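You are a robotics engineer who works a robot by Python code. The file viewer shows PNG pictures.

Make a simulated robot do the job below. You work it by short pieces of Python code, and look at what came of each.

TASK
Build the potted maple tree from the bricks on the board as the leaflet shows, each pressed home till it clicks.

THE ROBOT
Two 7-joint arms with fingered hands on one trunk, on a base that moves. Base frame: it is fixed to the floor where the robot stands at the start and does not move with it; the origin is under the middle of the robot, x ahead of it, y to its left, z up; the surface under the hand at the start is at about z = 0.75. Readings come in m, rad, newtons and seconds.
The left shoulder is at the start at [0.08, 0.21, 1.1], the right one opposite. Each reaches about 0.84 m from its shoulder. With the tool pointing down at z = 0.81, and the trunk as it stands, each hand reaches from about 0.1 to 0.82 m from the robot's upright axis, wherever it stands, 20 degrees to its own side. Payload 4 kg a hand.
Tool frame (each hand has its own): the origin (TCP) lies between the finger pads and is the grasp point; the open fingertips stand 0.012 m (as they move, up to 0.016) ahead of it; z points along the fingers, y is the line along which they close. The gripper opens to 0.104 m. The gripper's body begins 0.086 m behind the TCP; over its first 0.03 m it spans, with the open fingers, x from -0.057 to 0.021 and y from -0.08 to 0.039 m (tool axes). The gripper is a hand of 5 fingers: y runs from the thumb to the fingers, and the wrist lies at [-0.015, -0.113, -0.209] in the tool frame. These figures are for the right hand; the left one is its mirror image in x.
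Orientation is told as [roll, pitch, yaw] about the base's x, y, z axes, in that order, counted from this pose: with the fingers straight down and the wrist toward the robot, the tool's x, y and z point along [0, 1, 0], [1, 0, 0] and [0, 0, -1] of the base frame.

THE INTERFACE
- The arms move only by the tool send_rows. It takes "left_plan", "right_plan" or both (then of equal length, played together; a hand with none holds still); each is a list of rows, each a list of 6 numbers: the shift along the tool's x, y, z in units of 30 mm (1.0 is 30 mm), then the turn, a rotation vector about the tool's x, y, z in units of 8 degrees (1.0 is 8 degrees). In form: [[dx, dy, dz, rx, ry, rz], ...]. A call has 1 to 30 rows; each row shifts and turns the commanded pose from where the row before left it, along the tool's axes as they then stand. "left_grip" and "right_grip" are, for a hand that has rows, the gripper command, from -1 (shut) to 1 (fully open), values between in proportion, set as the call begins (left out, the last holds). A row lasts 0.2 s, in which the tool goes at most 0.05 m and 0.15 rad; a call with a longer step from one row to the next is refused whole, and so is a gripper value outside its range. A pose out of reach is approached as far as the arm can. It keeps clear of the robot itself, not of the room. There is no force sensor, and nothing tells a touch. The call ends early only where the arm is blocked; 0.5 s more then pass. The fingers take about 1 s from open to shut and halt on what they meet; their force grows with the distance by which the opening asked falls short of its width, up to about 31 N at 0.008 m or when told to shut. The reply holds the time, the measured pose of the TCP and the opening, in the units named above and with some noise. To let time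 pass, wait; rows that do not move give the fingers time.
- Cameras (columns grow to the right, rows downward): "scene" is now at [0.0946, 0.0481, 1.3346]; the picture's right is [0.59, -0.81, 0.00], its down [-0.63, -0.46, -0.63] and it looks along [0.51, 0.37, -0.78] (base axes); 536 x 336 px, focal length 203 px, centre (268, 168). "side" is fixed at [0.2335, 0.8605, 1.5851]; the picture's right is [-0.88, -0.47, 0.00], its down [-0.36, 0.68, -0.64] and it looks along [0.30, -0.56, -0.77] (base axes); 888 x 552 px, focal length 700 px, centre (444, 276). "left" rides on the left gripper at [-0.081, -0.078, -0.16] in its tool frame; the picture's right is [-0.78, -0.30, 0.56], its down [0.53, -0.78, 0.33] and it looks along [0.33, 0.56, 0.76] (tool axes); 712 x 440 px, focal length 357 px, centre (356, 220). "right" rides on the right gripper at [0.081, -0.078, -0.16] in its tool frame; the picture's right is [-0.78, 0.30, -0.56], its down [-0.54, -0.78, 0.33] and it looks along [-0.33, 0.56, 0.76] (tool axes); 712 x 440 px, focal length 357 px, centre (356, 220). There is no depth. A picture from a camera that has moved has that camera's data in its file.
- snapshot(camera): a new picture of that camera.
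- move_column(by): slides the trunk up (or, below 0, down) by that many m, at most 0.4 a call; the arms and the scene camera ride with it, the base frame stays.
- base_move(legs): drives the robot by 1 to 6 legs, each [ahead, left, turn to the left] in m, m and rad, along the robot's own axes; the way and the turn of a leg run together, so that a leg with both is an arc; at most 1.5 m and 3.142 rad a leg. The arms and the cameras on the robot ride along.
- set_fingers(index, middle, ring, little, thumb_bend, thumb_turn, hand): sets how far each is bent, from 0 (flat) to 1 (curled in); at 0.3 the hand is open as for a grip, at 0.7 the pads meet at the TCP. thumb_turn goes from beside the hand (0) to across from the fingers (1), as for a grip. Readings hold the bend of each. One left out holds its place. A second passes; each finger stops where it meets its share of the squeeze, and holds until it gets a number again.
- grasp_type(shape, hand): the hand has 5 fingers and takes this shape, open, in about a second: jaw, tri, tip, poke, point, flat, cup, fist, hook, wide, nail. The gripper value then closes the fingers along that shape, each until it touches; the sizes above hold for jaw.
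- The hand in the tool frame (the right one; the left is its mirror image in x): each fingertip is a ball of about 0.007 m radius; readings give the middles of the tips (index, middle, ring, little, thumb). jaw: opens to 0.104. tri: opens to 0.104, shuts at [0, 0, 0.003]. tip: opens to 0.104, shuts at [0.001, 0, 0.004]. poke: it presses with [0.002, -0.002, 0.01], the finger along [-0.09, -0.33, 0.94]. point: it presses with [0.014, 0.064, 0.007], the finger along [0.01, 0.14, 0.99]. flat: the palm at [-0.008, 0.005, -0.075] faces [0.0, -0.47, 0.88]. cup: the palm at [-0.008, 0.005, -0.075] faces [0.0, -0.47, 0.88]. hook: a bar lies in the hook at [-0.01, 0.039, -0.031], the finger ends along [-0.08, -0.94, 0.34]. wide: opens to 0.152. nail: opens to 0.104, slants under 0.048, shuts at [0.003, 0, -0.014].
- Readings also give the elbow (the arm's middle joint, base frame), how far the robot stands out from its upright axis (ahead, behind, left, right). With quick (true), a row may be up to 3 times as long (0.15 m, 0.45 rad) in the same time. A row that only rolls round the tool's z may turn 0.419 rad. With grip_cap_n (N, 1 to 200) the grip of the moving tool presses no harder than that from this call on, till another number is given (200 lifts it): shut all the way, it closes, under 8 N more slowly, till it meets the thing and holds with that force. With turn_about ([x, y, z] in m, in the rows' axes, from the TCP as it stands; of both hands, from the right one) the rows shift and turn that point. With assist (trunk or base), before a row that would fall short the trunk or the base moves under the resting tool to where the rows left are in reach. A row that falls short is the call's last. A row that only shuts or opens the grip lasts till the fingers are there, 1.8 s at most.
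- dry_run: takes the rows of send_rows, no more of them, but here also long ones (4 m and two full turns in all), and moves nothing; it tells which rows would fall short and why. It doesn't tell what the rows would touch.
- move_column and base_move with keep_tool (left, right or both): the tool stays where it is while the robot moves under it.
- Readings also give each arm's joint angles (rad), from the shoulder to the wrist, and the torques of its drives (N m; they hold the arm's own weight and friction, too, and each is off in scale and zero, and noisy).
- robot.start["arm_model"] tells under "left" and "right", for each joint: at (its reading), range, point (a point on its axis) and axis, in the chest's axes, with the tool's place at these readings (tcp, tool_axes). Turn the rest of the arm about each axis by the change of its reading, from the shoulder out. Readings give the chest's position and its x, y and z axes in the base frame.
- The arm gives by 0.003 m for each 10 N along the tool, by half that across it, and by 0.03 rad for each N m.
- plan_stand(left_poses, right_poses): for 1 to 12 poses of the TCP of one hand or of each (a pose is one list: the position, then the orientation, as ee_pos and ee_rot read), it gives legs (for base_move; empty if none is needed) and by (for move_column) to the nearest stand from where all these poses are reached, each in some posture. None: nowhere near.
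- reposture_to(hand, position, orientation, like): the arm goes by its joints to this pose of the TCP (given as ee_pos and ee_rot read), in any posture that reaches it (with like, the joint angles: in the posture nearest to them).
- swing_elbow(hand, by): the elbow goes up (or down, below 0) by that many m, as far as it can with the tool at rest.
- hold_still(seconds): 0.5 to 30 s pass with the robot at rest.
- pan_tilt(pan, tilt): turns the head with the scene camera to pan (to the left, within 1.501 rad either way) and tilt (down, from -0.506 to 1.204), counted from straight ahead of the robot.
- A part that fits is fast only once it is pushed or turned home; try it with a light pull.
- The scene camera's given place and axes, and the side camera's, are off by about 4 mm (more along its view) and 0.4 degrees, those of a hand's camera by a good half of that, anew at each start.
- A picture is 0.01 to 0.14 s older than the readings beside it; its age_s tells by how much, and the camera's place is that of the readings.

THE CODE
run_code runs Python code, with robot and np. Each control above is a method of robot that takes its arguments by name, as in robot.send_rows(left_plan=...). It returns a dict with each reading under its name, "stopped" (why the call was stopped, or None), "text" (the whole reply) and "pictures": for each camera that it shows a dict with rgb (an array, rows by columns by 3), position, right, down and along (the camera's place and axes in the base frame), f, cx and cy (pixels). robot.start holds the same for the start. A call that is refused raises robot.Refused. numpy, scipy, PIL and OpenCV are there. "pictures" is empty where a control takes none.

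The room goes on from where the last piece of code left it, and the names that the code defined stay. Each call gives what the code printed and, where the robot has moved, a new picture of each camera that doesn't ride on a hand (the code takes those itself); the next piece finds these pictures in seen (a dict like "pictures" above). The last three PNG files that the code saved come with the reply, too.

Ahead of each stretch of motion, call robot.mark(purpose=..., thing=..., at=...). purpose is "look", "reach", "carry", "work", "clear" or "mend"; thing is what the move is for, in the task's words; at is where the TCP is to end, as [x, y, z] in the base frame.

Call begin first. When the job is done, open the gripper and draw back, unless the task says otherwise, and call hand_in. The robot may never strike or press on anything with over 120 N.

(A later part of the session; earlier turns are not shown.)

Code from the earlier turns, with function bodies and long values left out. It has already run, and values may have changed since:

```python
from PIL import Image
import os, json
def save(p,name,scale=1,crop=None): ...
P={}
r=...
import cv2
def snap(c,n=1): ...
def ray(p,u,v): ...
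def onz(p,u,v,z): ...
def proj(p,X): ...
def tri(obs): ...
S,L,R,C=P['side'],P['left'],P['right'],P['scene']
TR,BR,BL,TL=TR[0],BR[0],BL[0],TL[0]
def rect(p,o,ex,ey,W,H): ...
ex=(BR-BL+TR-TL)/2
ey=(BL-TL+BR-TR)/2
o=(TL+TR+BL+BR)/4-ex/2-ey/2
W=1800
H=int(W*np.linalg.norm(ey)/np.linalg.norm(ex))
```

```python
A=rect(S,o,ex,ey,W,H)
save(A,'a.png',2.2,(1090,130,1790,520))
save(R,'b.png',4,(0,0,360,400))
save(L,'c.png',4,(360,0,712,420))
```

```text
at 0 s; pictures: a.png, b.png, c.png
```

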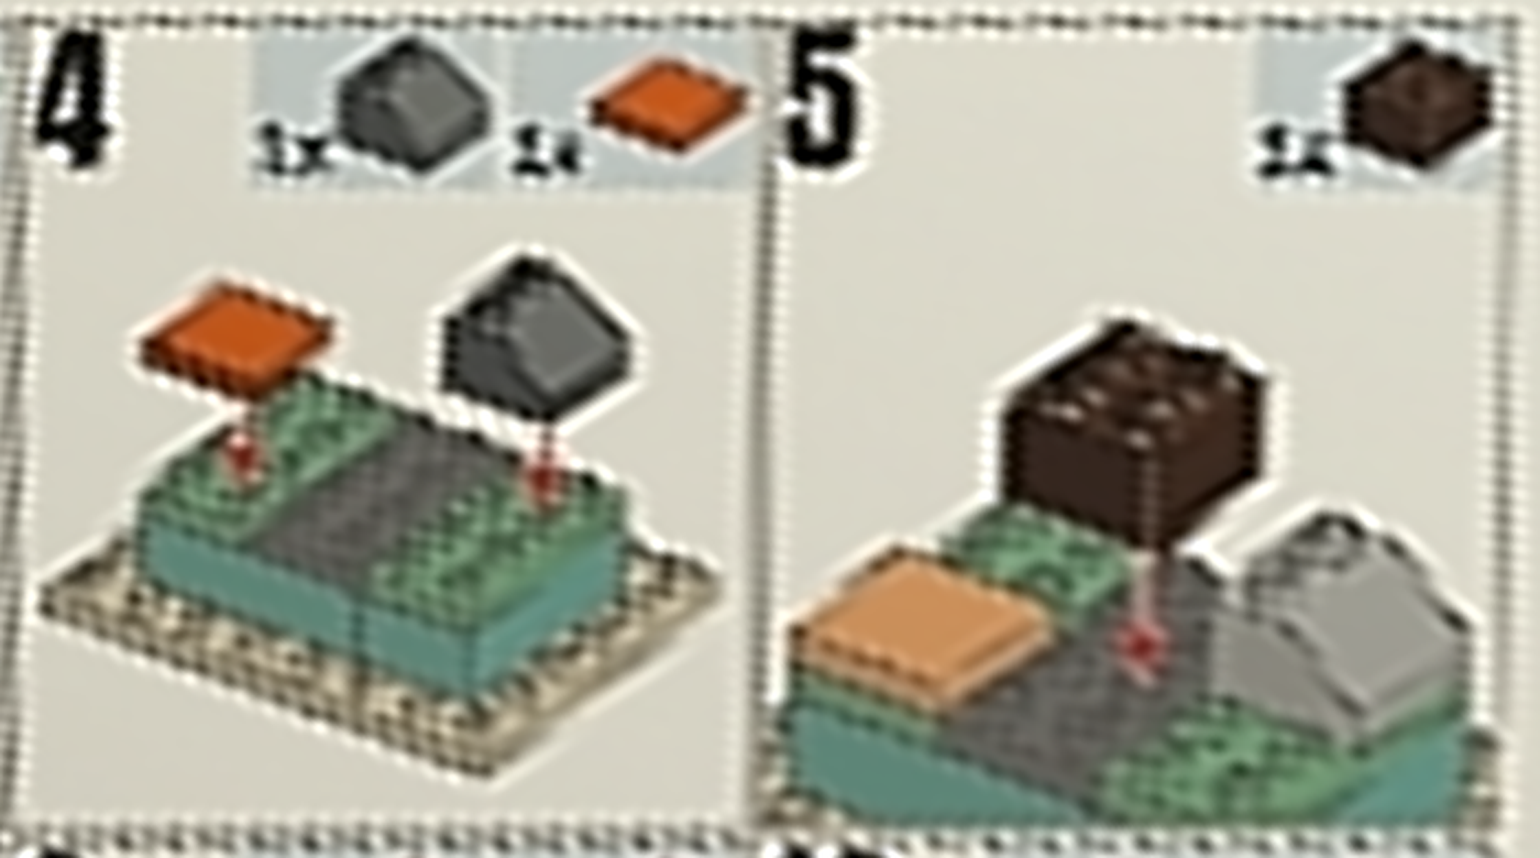

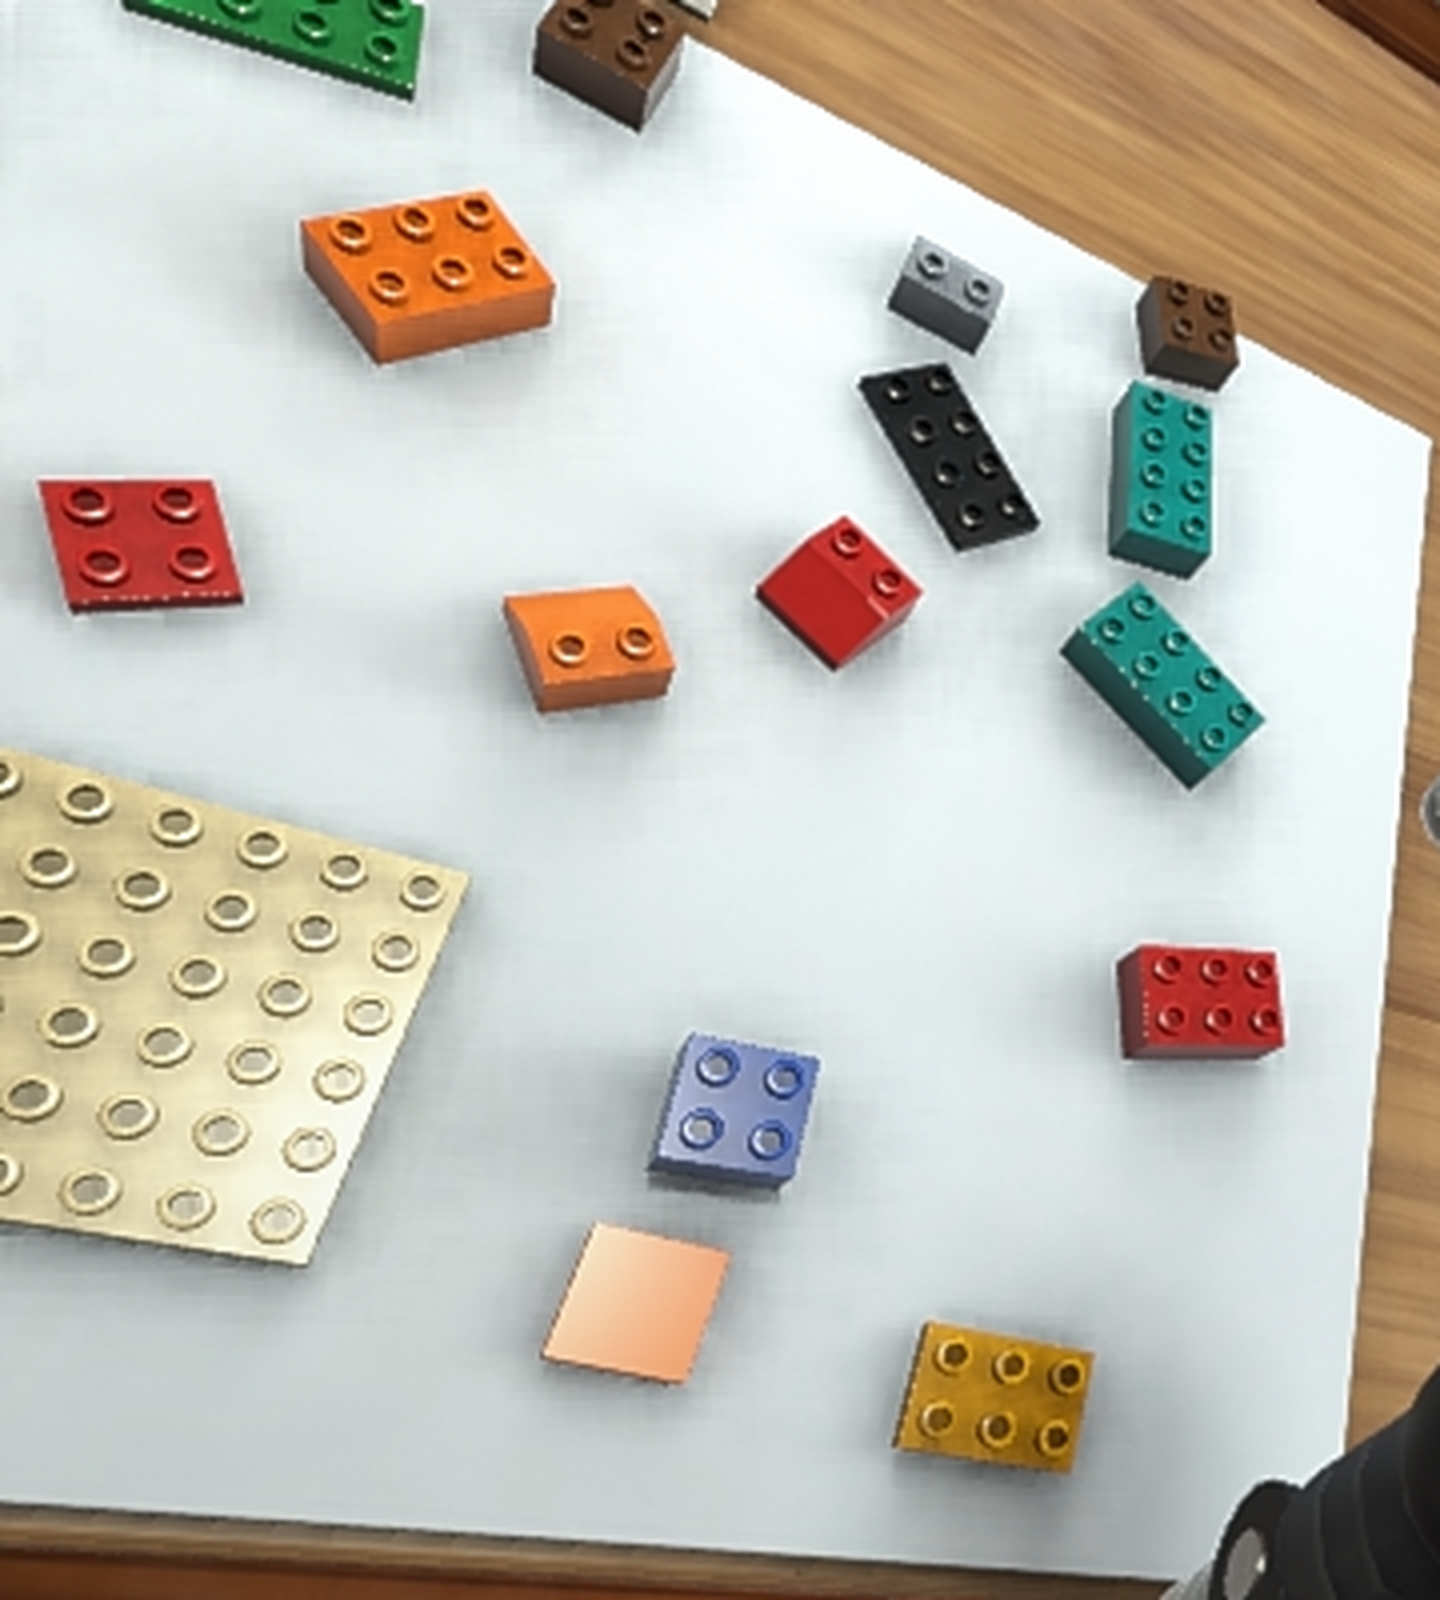

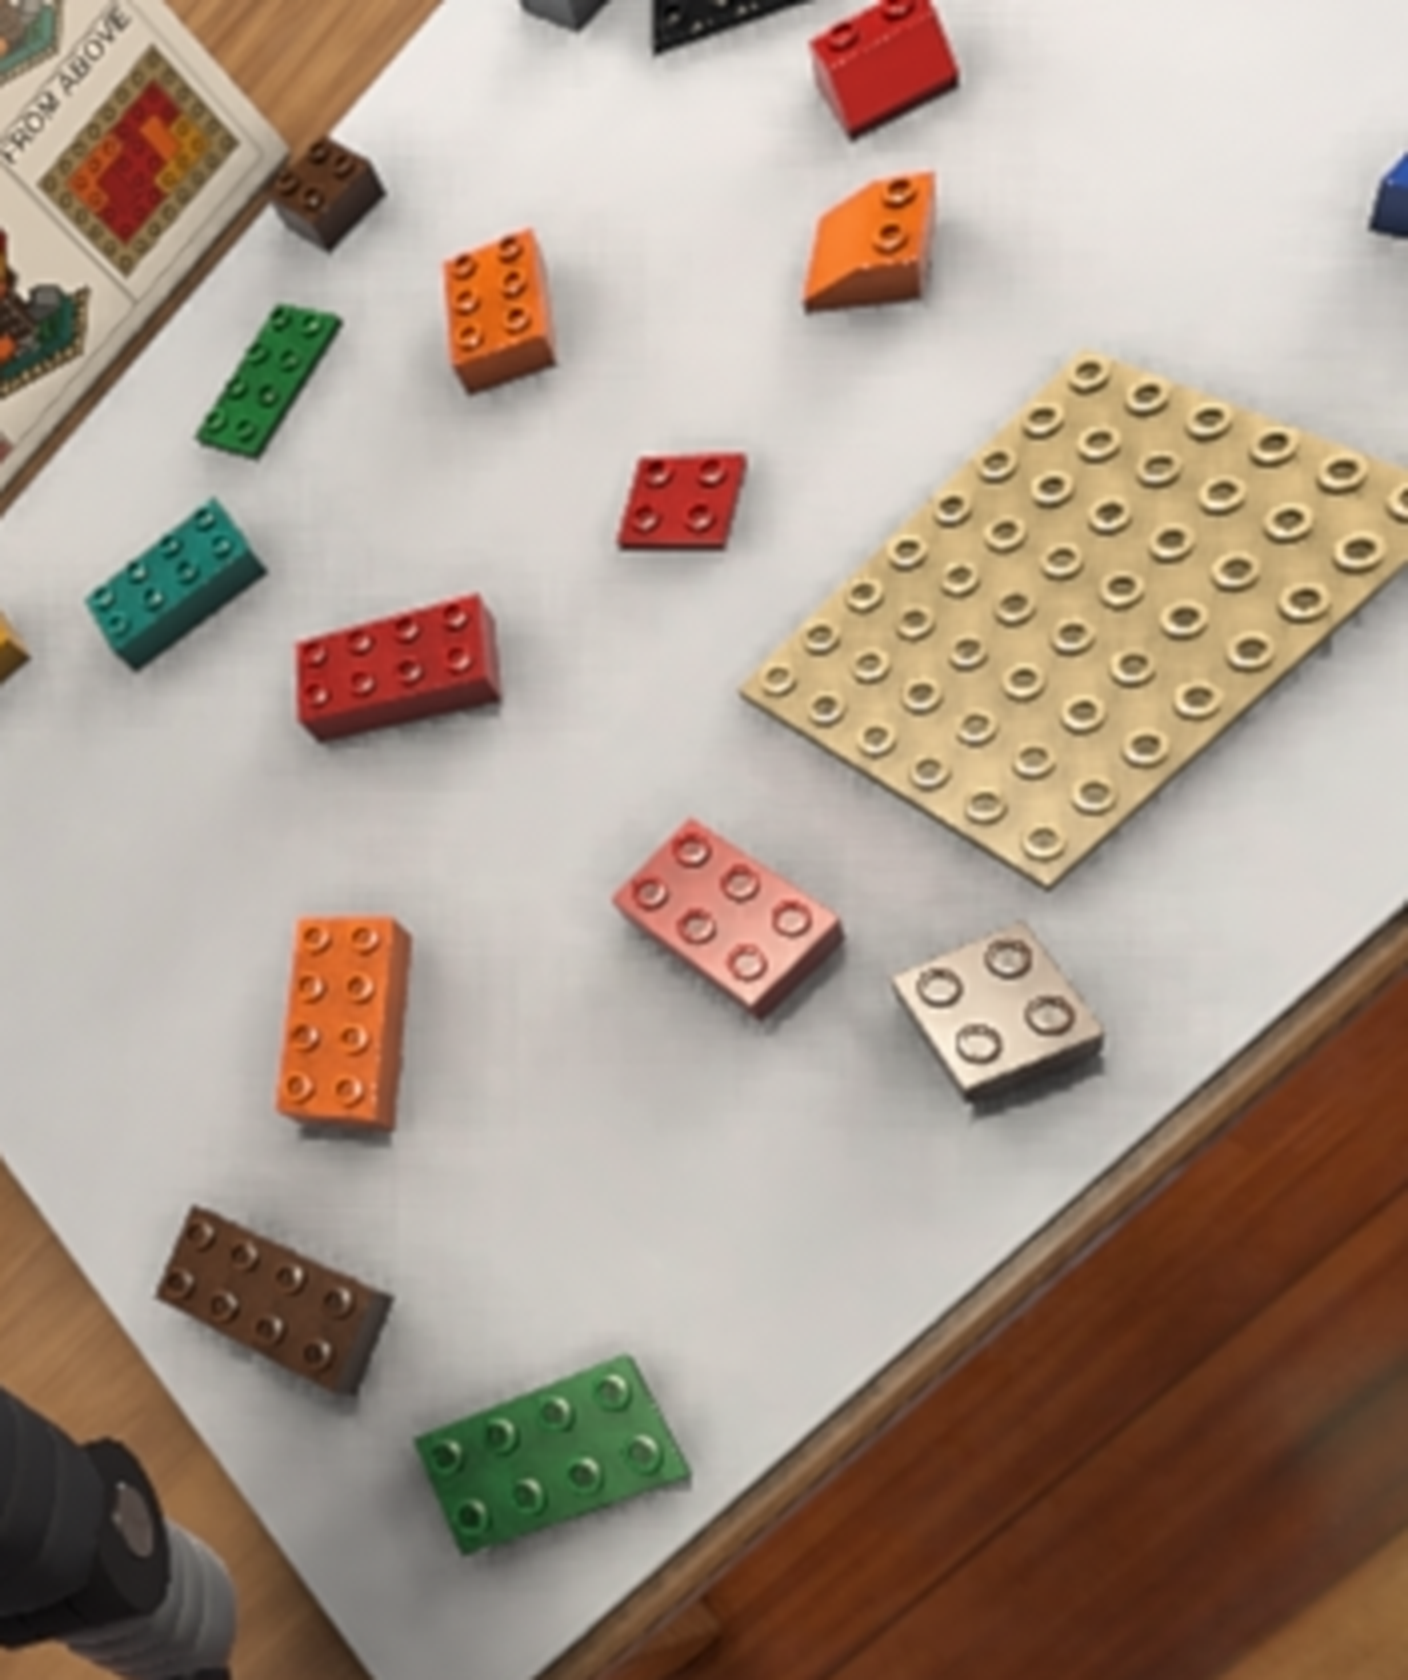

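```python
r_=lambda x,y:(R,x/4,y/4)
l_=lambda x,y:(L,360+x/4,y/4)
s_=lambda x,y:(S,180+x/2.5,110+y/2.5)
np.set_printoptions(precision=4,suppress=True,linewidth=160)
pts={'75':[r_(424,889),l_(1088,372)],'35':[r_(86,801),l_(905,551)],'71':[r_(308,1148),l_(1341,471)],
'o23 top':[r_(378,323),l_(540,318),s_(537,399)],'o23 bot':[r_(380,364),l_(556,364),s_(537,420)],
'o23 top2':[r_(300,219),l_(451,350),s_(497,421)],
'o23 top3':[r_(487,189),l_(443,261),s_(449,374)],
'rp':[r_(244,602),l_(748,455)],
'os':[r_(542,712),l_(921,298),s_(692,361)],
'ostop':[r_(536,682),l_(926,259),s_(694,339)],
'br':[r_(640,131),l_(331,251),s_(347,387)],
'b00':[l_(1047,889),s_(900,565)],
}
for k,v in pts.items(): print(k,tri(v))
```

```text
75 (array([0.4912, 0.2083, 0.7779]), [array([ 0.3, -1.2]), array([1.1, 0.5])])
35 (array([0.4741, 0.2694, 0.778 ]), [array([ 0.3, -1.5]), array([1.1, 0.6])])
71 (array([0.43  , 0.1918, 0.7789]), [array([ 0.4, -1.6]), array([1.6, 0.6])])
o23 top (array([0.6113, 0.3006, 0.7893]), [array([ 1.4, -2.1]), array([0.6, 1.9]), array([ 0.5, -0.3])])
o23 bot (array([0.6121, 0.3013, 0.768 ]), [array([ 0.8, -0.7]), array([-0.1,  0.1]), array([0.6, 0.5])])
o23 top2 (array([0.6224, 0.3278, 0.7916]), [array([ 1.3, -1.5]), array([0.2, 1.5]), array([ 0.5, -0.2])])
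o23 top3 (array([0.6668, 0.3095, 0.7873]), [array([ 1.1, -0.6]), array([-0.4, -0.7]), array([1. , 1.4])])
rp (array([0.533 , 0.2795, 0.7728]), [array([ 0.2, -1.1]), array([0.8, 0.5])])
os (array([0.5499, 0.2162, 0.7685]), [array([ 1. , -1.2]), array([ 0. , -0.4]), array([1. , 0.9])])
ostop (array([0.547 , 0.217 , 0.7899]), [array([ 1.9, -1.1]), array([-1.3, -0.8]), array([1.8, 1.5])])
br (array([0.7491, 0.321 , 0.7458]), [array([-6.6, -1.9]), array([ 5.6, -3.4]), array([-4. , -0.2])])
b00 (array([0.3774, 0.299 , 0.7716]), [array([0.1, 0.2]), array([-0.1, -0.1])])
at 0 s; pictures: none, as the robot has not moved
```

```python
lib=r'''
import numpy as np, cv2
from PIL import Image
from scipy.spatial.transform import Rotation as Rot
from scipy.optimize import least_squares
from scipy.ndimage import map_coordinates, gaussian_filter
PITCH=0.016; HB=0.0192; HP=0.0064; SR=0.0048; SRI=0.003; SH=0.0034; GAP=0.0001
def Rz(a): return Rot.from_euler('z',a).as_matrix()
def T_(R=np.eye(3),t=(0,0,0)):
    T=np.eye(4);T[:3,:3]=R;T[:3,3]=t;return T
def ap(T,X): return np.asarray(X)@T[:3,:3].T+T[:3,3]
inv=np.linalg.inv
def proj(p,X):
    X=np.asarray(X,float)-p['position']
    a=X@p['along']
    return np.stack([p['cx']+p['f']*(X@p['right'])/a,p['cy']+p['f']*(X@p['down'])/a],-1)
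class Shape:
    # origin: middle of the underside; x along nx; a slope falls toward +x
    def __init__(s,nx,ny,kind):
        s.nx,s.ny,s.kind=nx,ny,kind
        h=HB if kind in('brick','slope') else HP; s.h=h
        a=nx*PITCH/2-GAP;b=ny*PITCH/2-GAP; s.a,s.b=a,b
        prof=[(-a,0),(a,0),(a,h),(-a,h)] if kind!='slope' else [(-a,0),(a,0),(a,LIP),(0,h),(-a,h)]
        n=len(prof); E=[]; s.planes=[(np.array([0,1.,0]),b),(np.array([0,-1.,0]),b)]
        for i in range(n):
            (x0,z0),(x1,z1)=prof[i],prof[(i+1)%n]
            nn=np.array([z1-z0,0,-(x1-x0)]);nn/=np.linalg.norm(nn); s.planes.append((nn,nn@[x0,0,z0]))
            for y in(-b,b):E.append(((x0,y,z0),(x1,y,z1)))
            E.append(((x0,-b,z0),(x0,b,z0)))
        s.E=np.array(E,float)
        st=[((i-(nx-1)/2)*PITCH,(j-(ny-1)/2)*PITCH) for i in range(nx) for j in range(ny)]
        if kind=='tile':st=[]
        if kind=='slope':st=[q for q in st if q[0]<0]
        s.studs=np.array(st).reshape(-1,2)
    def samples(s,camloc,step=0.002,studs=True):
        X=[];D=[];K=[]
        for A,B in s.E:
            Ln=np.linalg.norm(B-A);n=max(1,int((Ln-0.002)/step))
            for t in (np.arange(n)+0.5)/n:
                X.append(A+(B-A)*(0.001/Ln+t*(1-0.002/Ln)));D.append((B-A)/Ln);K.append(0)
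        if studs:
          for c in s.studs:
            v=camloc[:2]-c; a0=np.arctan2(v[1],v[0])
            for an in np.arange(12)*np.pi/6:
                e=np.array([np.cos(a0+an),np.sin(a0+an),0]);d=np.array([-e[1],e[0],0])
                X.append(np.r_[c,s.h+SH]+SRI*e);D.append(d);K.append(2)
                X.append(np.r_[c,s.h+SH]+SR*e);D.append(d);K.append(1)
        return np.array(X),np.array(D),np.array(K)
    def hides(s,camloc,X,eps=0.0002):
        d=camloc-X; t0=np.zeros(len(X));t1=np.ones(len(X))
        for n,o in s.planes:
            den=d@n;num=o-eps-X@n
            with np.errstate(all='ignore'): t=num/den
            t1=np.where(den>0,np.minimum(t1,t),t1);t0=np.where(den<0,np.maximum(t0,t),t0)
        return t1>t0
LIP=0.0034
def vis_samples(p,sh,T,others=(),step=0.002,studs=True):
    cl=ap(inv(T),p['position']);X,D,K=sh.samples(cl,step,studs)
    ok=~sh.hides(cl,X);W=ap(T,X)
    for s2,T2 in others:
        Ti=inv(T2);ok&=~s2.hides(ap(Ti,p['position']),ap(Ti,W),eps=-0.0003)
    uv=proj(p,W);h,w=p['rgb'].shape[:2]
    ok&=(uv[:,0]>3)&(uv[:,0]<w-3)&(uv[:,1]>3)&(uv[:,1]<h-3)&((W-p['position'])@p['along']>0.02)
    if p.get('mask') is not None:
        ui=np.clip(uv.astype(int),0,[w-1,h-1]);ok&=~p['mask'][ui[:,1],ui[:,0]]
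    return X[ok],D[ok],K[ok]
def fimg(p):
    if 'f32' not in p: p['f32']=gaussian_filter(p['rgb'].astype(np.float32),(0.5,0.5,0))
    return p['f32']
def search(p,T,X,D,rng,thr=6):
    uv=proj(p,ap(T,X));t=proj(p,ap(T,X+D*1e-4))-uv;t/=np.linalg.norm(t,axis=1)[:,None]+1e-12
    n=np.stack([-t[:,1],t[:,0]],1);ss=np.arange(-rng-0.75,rng+0.76,0.25);im=fimg(p);prof=0
    for k in(-0.6,0,0.6):
        Q=uv[:,None]+n[:,None]*ss[None,:,None]+t[:,None]*k-0.5
        prof=prof+np.stack([map_coordinates(im[...,c],[Q[...,1],Q[...,0]],order=1,mode='nearest') for c in range(3)],-1)/3
    g=np.linalg.norm(prof[:,4:]-prof[:,:-4],axis=-1);s2=ss[2:-2]
    pk=np.zeros_like(g);pk[:,1:-1]=np.where((g[:,1:-1]>=g[:,2:])&(g[:,1:-1]>=g[:,:-2]),g[:,1:-1],0)
    i=np.argmax(pk*np.exp(-0.5*(s2/(rng*0.8))**2),1);i=np.clip(i,1,g.shape[1]-2);ar=np.arange(len(i))
    a,b,c=g[ar,i-1],g[ar,i],g[ar,i+1];off=np.clip(0.5*(a-c)/(a-2*b+c-1e-9),-1,1)*0.25
    w=np.where(pk[ar,i]>thr,np.minimum(1,b/40),0)
    return uv+n*(s2[i]+off)[:,None],n,w
def dT(x): return T_(Rot.from_rotvec(x[3:]).as_matrix(),x[:3])
def fit(pics,items,T0,sig,rngs=(4,3,2,1.5,1.2),others=(),wk=(1,0.5,0.5),pivot=(0,0,0),Tp=None):
    # items: [(shape, local pose)] moved together; sig: prior sigmas (xyz, rotvec) in the frame of T0
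    sig=np.array(sig,float);x=np.zeros(6);Pv=T_(t=pivot);Pi=inv(Pv)
    mk=lambda x:T0@Pv@dT(x)@Pi
    for rg in rngs:
        T=mk(x);obs=[]
        for p in pics:
            for k,(sh,Tl) in enumerate(items):
                oth=list(others)+[(s2,T@T2) for j,(s2,T2) in enumerate(items) if j!=k]
                X,D,K=vis_samples(p,sh,T@Tl,oth,studs=wk[1]+wk[2]>0)
                if len(X)==0:continue
                q,n,w=search(p,T@Tl,X,D,rg);obs.append((p,ap(Tl,X),q,n,w*np.array(wk)[K]*p.get('w',1)))
        def res(x,raw=False):
            T=mk(x);r=np.concatenate([((proj(p,ap(T,X))-q)*n).sum(1) for p,X,q,n,w in obs]);return r
        w=np.concatenate([o[4] for o in obs])
        for it in range(5):
            r=res(x);J=np.stack([(res(x+np.eye(6)[k]*1e-6)-r)/1e-6 for k in range(6)],1)
            ww=w/(1+(r/(0.3*rg))**2)
            Hh=J.T@(J*ww[:,None])+np.diag(1/sig**2)
            x=x-np.linalg.solve(Hh,J.T@(ww*r)+x/sig**2)
    r=res(x);good=(abs(r)<0.7)&(w>0)
    return mk(x),dict(x=x,n=len(r),good=good.sum(),rms=np.sqrt((r[good]**2).mean()),sd=np.sqrt(np.diag(inv(Hh))),obs=obs)
def overlay(p,items,crop=None,scale=4,pad=25,col=(0,255,255),studs=True,pts=None):
    UV=[]
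    for k,(sh,T) in enumerate(items):
        X,D,K=vis_samples(p,sh,T,[it for j,it in enumerate(items) if j!=k],step=0.0015,studs=studs)
        if len(X):UV.append(proj(p,ap(T,X[K<2])))
    UV=np.concatenate(UV) if UV else np.zeros((0,2));h,w=p['rgb'].shape[:2]
    if crop is None: crop=(max(0,int(UV[:,0].min()-pad)),max(0,int(UV[:,1].min()-pad)),min(w,int(UV[:,0].max()+pad)),min(h,int(UV[:,1].max()+pad)))
    im=Image.fromarray(p['rgb']).crop(crop);im=np.array(im.resize((int(im.width*scale),int(im.height*scale)),Image.BICUBIC))
    for u in (UV-crop[:2])*scale: cv2.circle(im,(int(u[0]*4-2),int(u[1]*4-2)),4,col,-1,cv2.LINE_AA,2)
    if pts is not None:
        for u in (proj(p,np.array(pts))-crop[:2])*scale: cv2.circle(im,(int(u[0]),int(u[1])),4,(255,0,255),-1)
    return im
def yaw_of(T): return np.degrees(np.arctan2(T[1,0],T[0,0]))
'''
open('lib.py','w').write(lib);exec(lib)
ZB=0.768
# name: shape, two stud middles in the side picture (from -x end to +x end of the long axis)
sp=lambda x,y,z:onz(S,180+x/2.5,110+y/2.5,z)
def init(sh,pa,pb,cam=None):
    z=ZB+sh.h+(SH if sh.kind!='tile' else 0)
    f=(lambda q:sp(*q,z)) if cam is None else (lambda q:onz(*cam(*q),z))
    return f(pa),f(pb)
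B={}
def add(name,sh,pa,pb,ia,ib,cam=None):
    a,b=init(sh,pa,pb,cam)
    la,lb=np.array(ia)*PITCH,np.array(ib)*PITCH
    ang=np.arctan2(*(b-a)[1::-1])-np.arctan2(*(lb-la)[::-1])
    c=(a+b)/2-Rz(ang)@np.r_[(la+lb)/2,0];c[2]=ZB
    B[name]=[sh,T_(Rz(ang),c)]
b24,b23,b22=Shape(4,2,'brick'),Shape(3,2,'brick'),Shape(2,2,'brick')
p24,p22,t22,s22,p86=Shape(4,2,'plate'),Shape(2,2,'plate'),Shape(2,2,'tile'),Shape(2,2,'slope'),Shape(8,6,'plate')
add('tealA',b24,(1152,511),(1155,401),(-1.5,.5),(1.5,.5),r_)
add('tealB',b24,(1112,629),(1214,737),(-1.5,-.5),(1.5,-.5),r_)
add('tealC',b24,(103,597),(205,517),(-1.5,.5),(1.5,.5),l_)
add('black',p24,(970,516),(895,388),(-1.5,.5),(1.5,.5),r_)
add('greenF',p24,(213,419),(281,317),(-1.5,.5),(1.5,.5),l_)
add('greenN',p24,(447,1455),(611,1390),(-1.5,.5),(1.5,.5),l_)
add('grey',s22,(932,262),(979,289),(-.5,.5),(-.5,-.5),r_)
add('oslope',s22,(568,648),(635,640),(-.5,.5),(-.5,-.5),r_)
add('rslope',s22,(847,541),(887,581),(-.5,-.5),(-.5,.5),r_)
add('tile',t22,(543,1355),(730,1252),(-1,1),(1,-1),r_)
add('brownR',b22,(1180,291),(1220,337),(.5,.5),(-.5,-.5),r_)
add('brownF',b22,(577,18),(633,50),(-.5,.5),(-.5,-.5),r_)
add('brownN',b22,(938,987),(1049,1014),(.5,.5),(-.5,-.5),l_)
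add('brown24',b24,(199,1233),(339,1299),(-1.5,.5),(1.5,.5),l_)
add('red24',b24,(315,652),(457,617),(-1.5,.5),(1.5,.5),l_)
add('or24',b24,(297,1086),(315,937),(-1.5,.5),(1.5,.5),l_)
add('or23',b23,(351,232),(475,210),(-1,.5),(1,.5),r_)
add('red23R',b23,(1168,967),(1260,971),(-1,.5),(1,.5),r_)
add('red23N',b23,(691,849),(791,917),(-1,.5),(1,.5),l_)
add('yelR',b23,(953,1355),(1068,1375),(-1,.5),(1,.5),r_)
add('yelF',b23,(189,690),(221,640),(-1,.5),(1,.5))
add('redpl',p22,(87,501),(193,562),(.5,.5),(-.5,-.5),r_)
add('blue',b22,(717,1066),(771,1139),(.5,.5),(-.5,-.5),r_)
add('base',p86,(777,679),(1088,372),(-3.5,2.5),(3.5,2.5),l_)
for k,(sh,T) in B.items():print(k,T[:3,3],round(yaw_of(T),1))
it=[tuple(v) for v in B.values()]
save(overlay(R,it,(0,0,360,400),4),'a.png');save(overlay(L,it,(320,0,712,420),4),'b.png');save(overlay(S,it,(230,130,610,510),4),'c.png')
```

```text
tealA [0.7378 0.1167 0.768 ] 24.2
tealB [0.6638 0.0805 0.768 ] -105.1
tealC [0.6234 0.4492 0.768 ] -88.2
black [0.6957 0.1765 0.768 ] 58.5
greenF [0.6865 0.3807 0.768 ] -62.9
greenN [0.3073 0.4766 0.768 ] -92.4
grey [0.753  0.2088 0.768 ] 11.7
oslope [0.5683 0.2181 0.768 ] 49.1
rslope [0.6231 0.1767 0.768 ] 165.8
tile [0.4291 0.1152 0.768 ] 12.7
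brownR [0.8058 0.1376 0.768 ] 29.2
brownF [0.744  0.3231 0.768 ] 12.8
brownN [0.3552 0.3274 0.768 ] -4.0
brown24 [0.3748 0.5266 0.768 ] -138.9
red24 [0.5355 0.3998 0.768 ] -115.5
or24 [0.4384 0.4692 0.768 ] -33.5
or23 [0.6369 0.3052 0.768 ] -24.6
red23R [0.5705 0.0221 0.768 ] -59.9
red23N [0.4085 0.3636 0.768 ] -162.4
yelR [0.4413 0.0286 0.768 ] -75.5
yelF [0.6648 0.5412 0.768 ] -83.2
redpl [0.5323 0.3017 0.768 ] 44.9
blue [0.4767 0.1209 0.768 ] 19.3
base [0.4389 0.2509 0.768 ] -74.2
at 0 s; pictures: a.png, b.png, c.png
```

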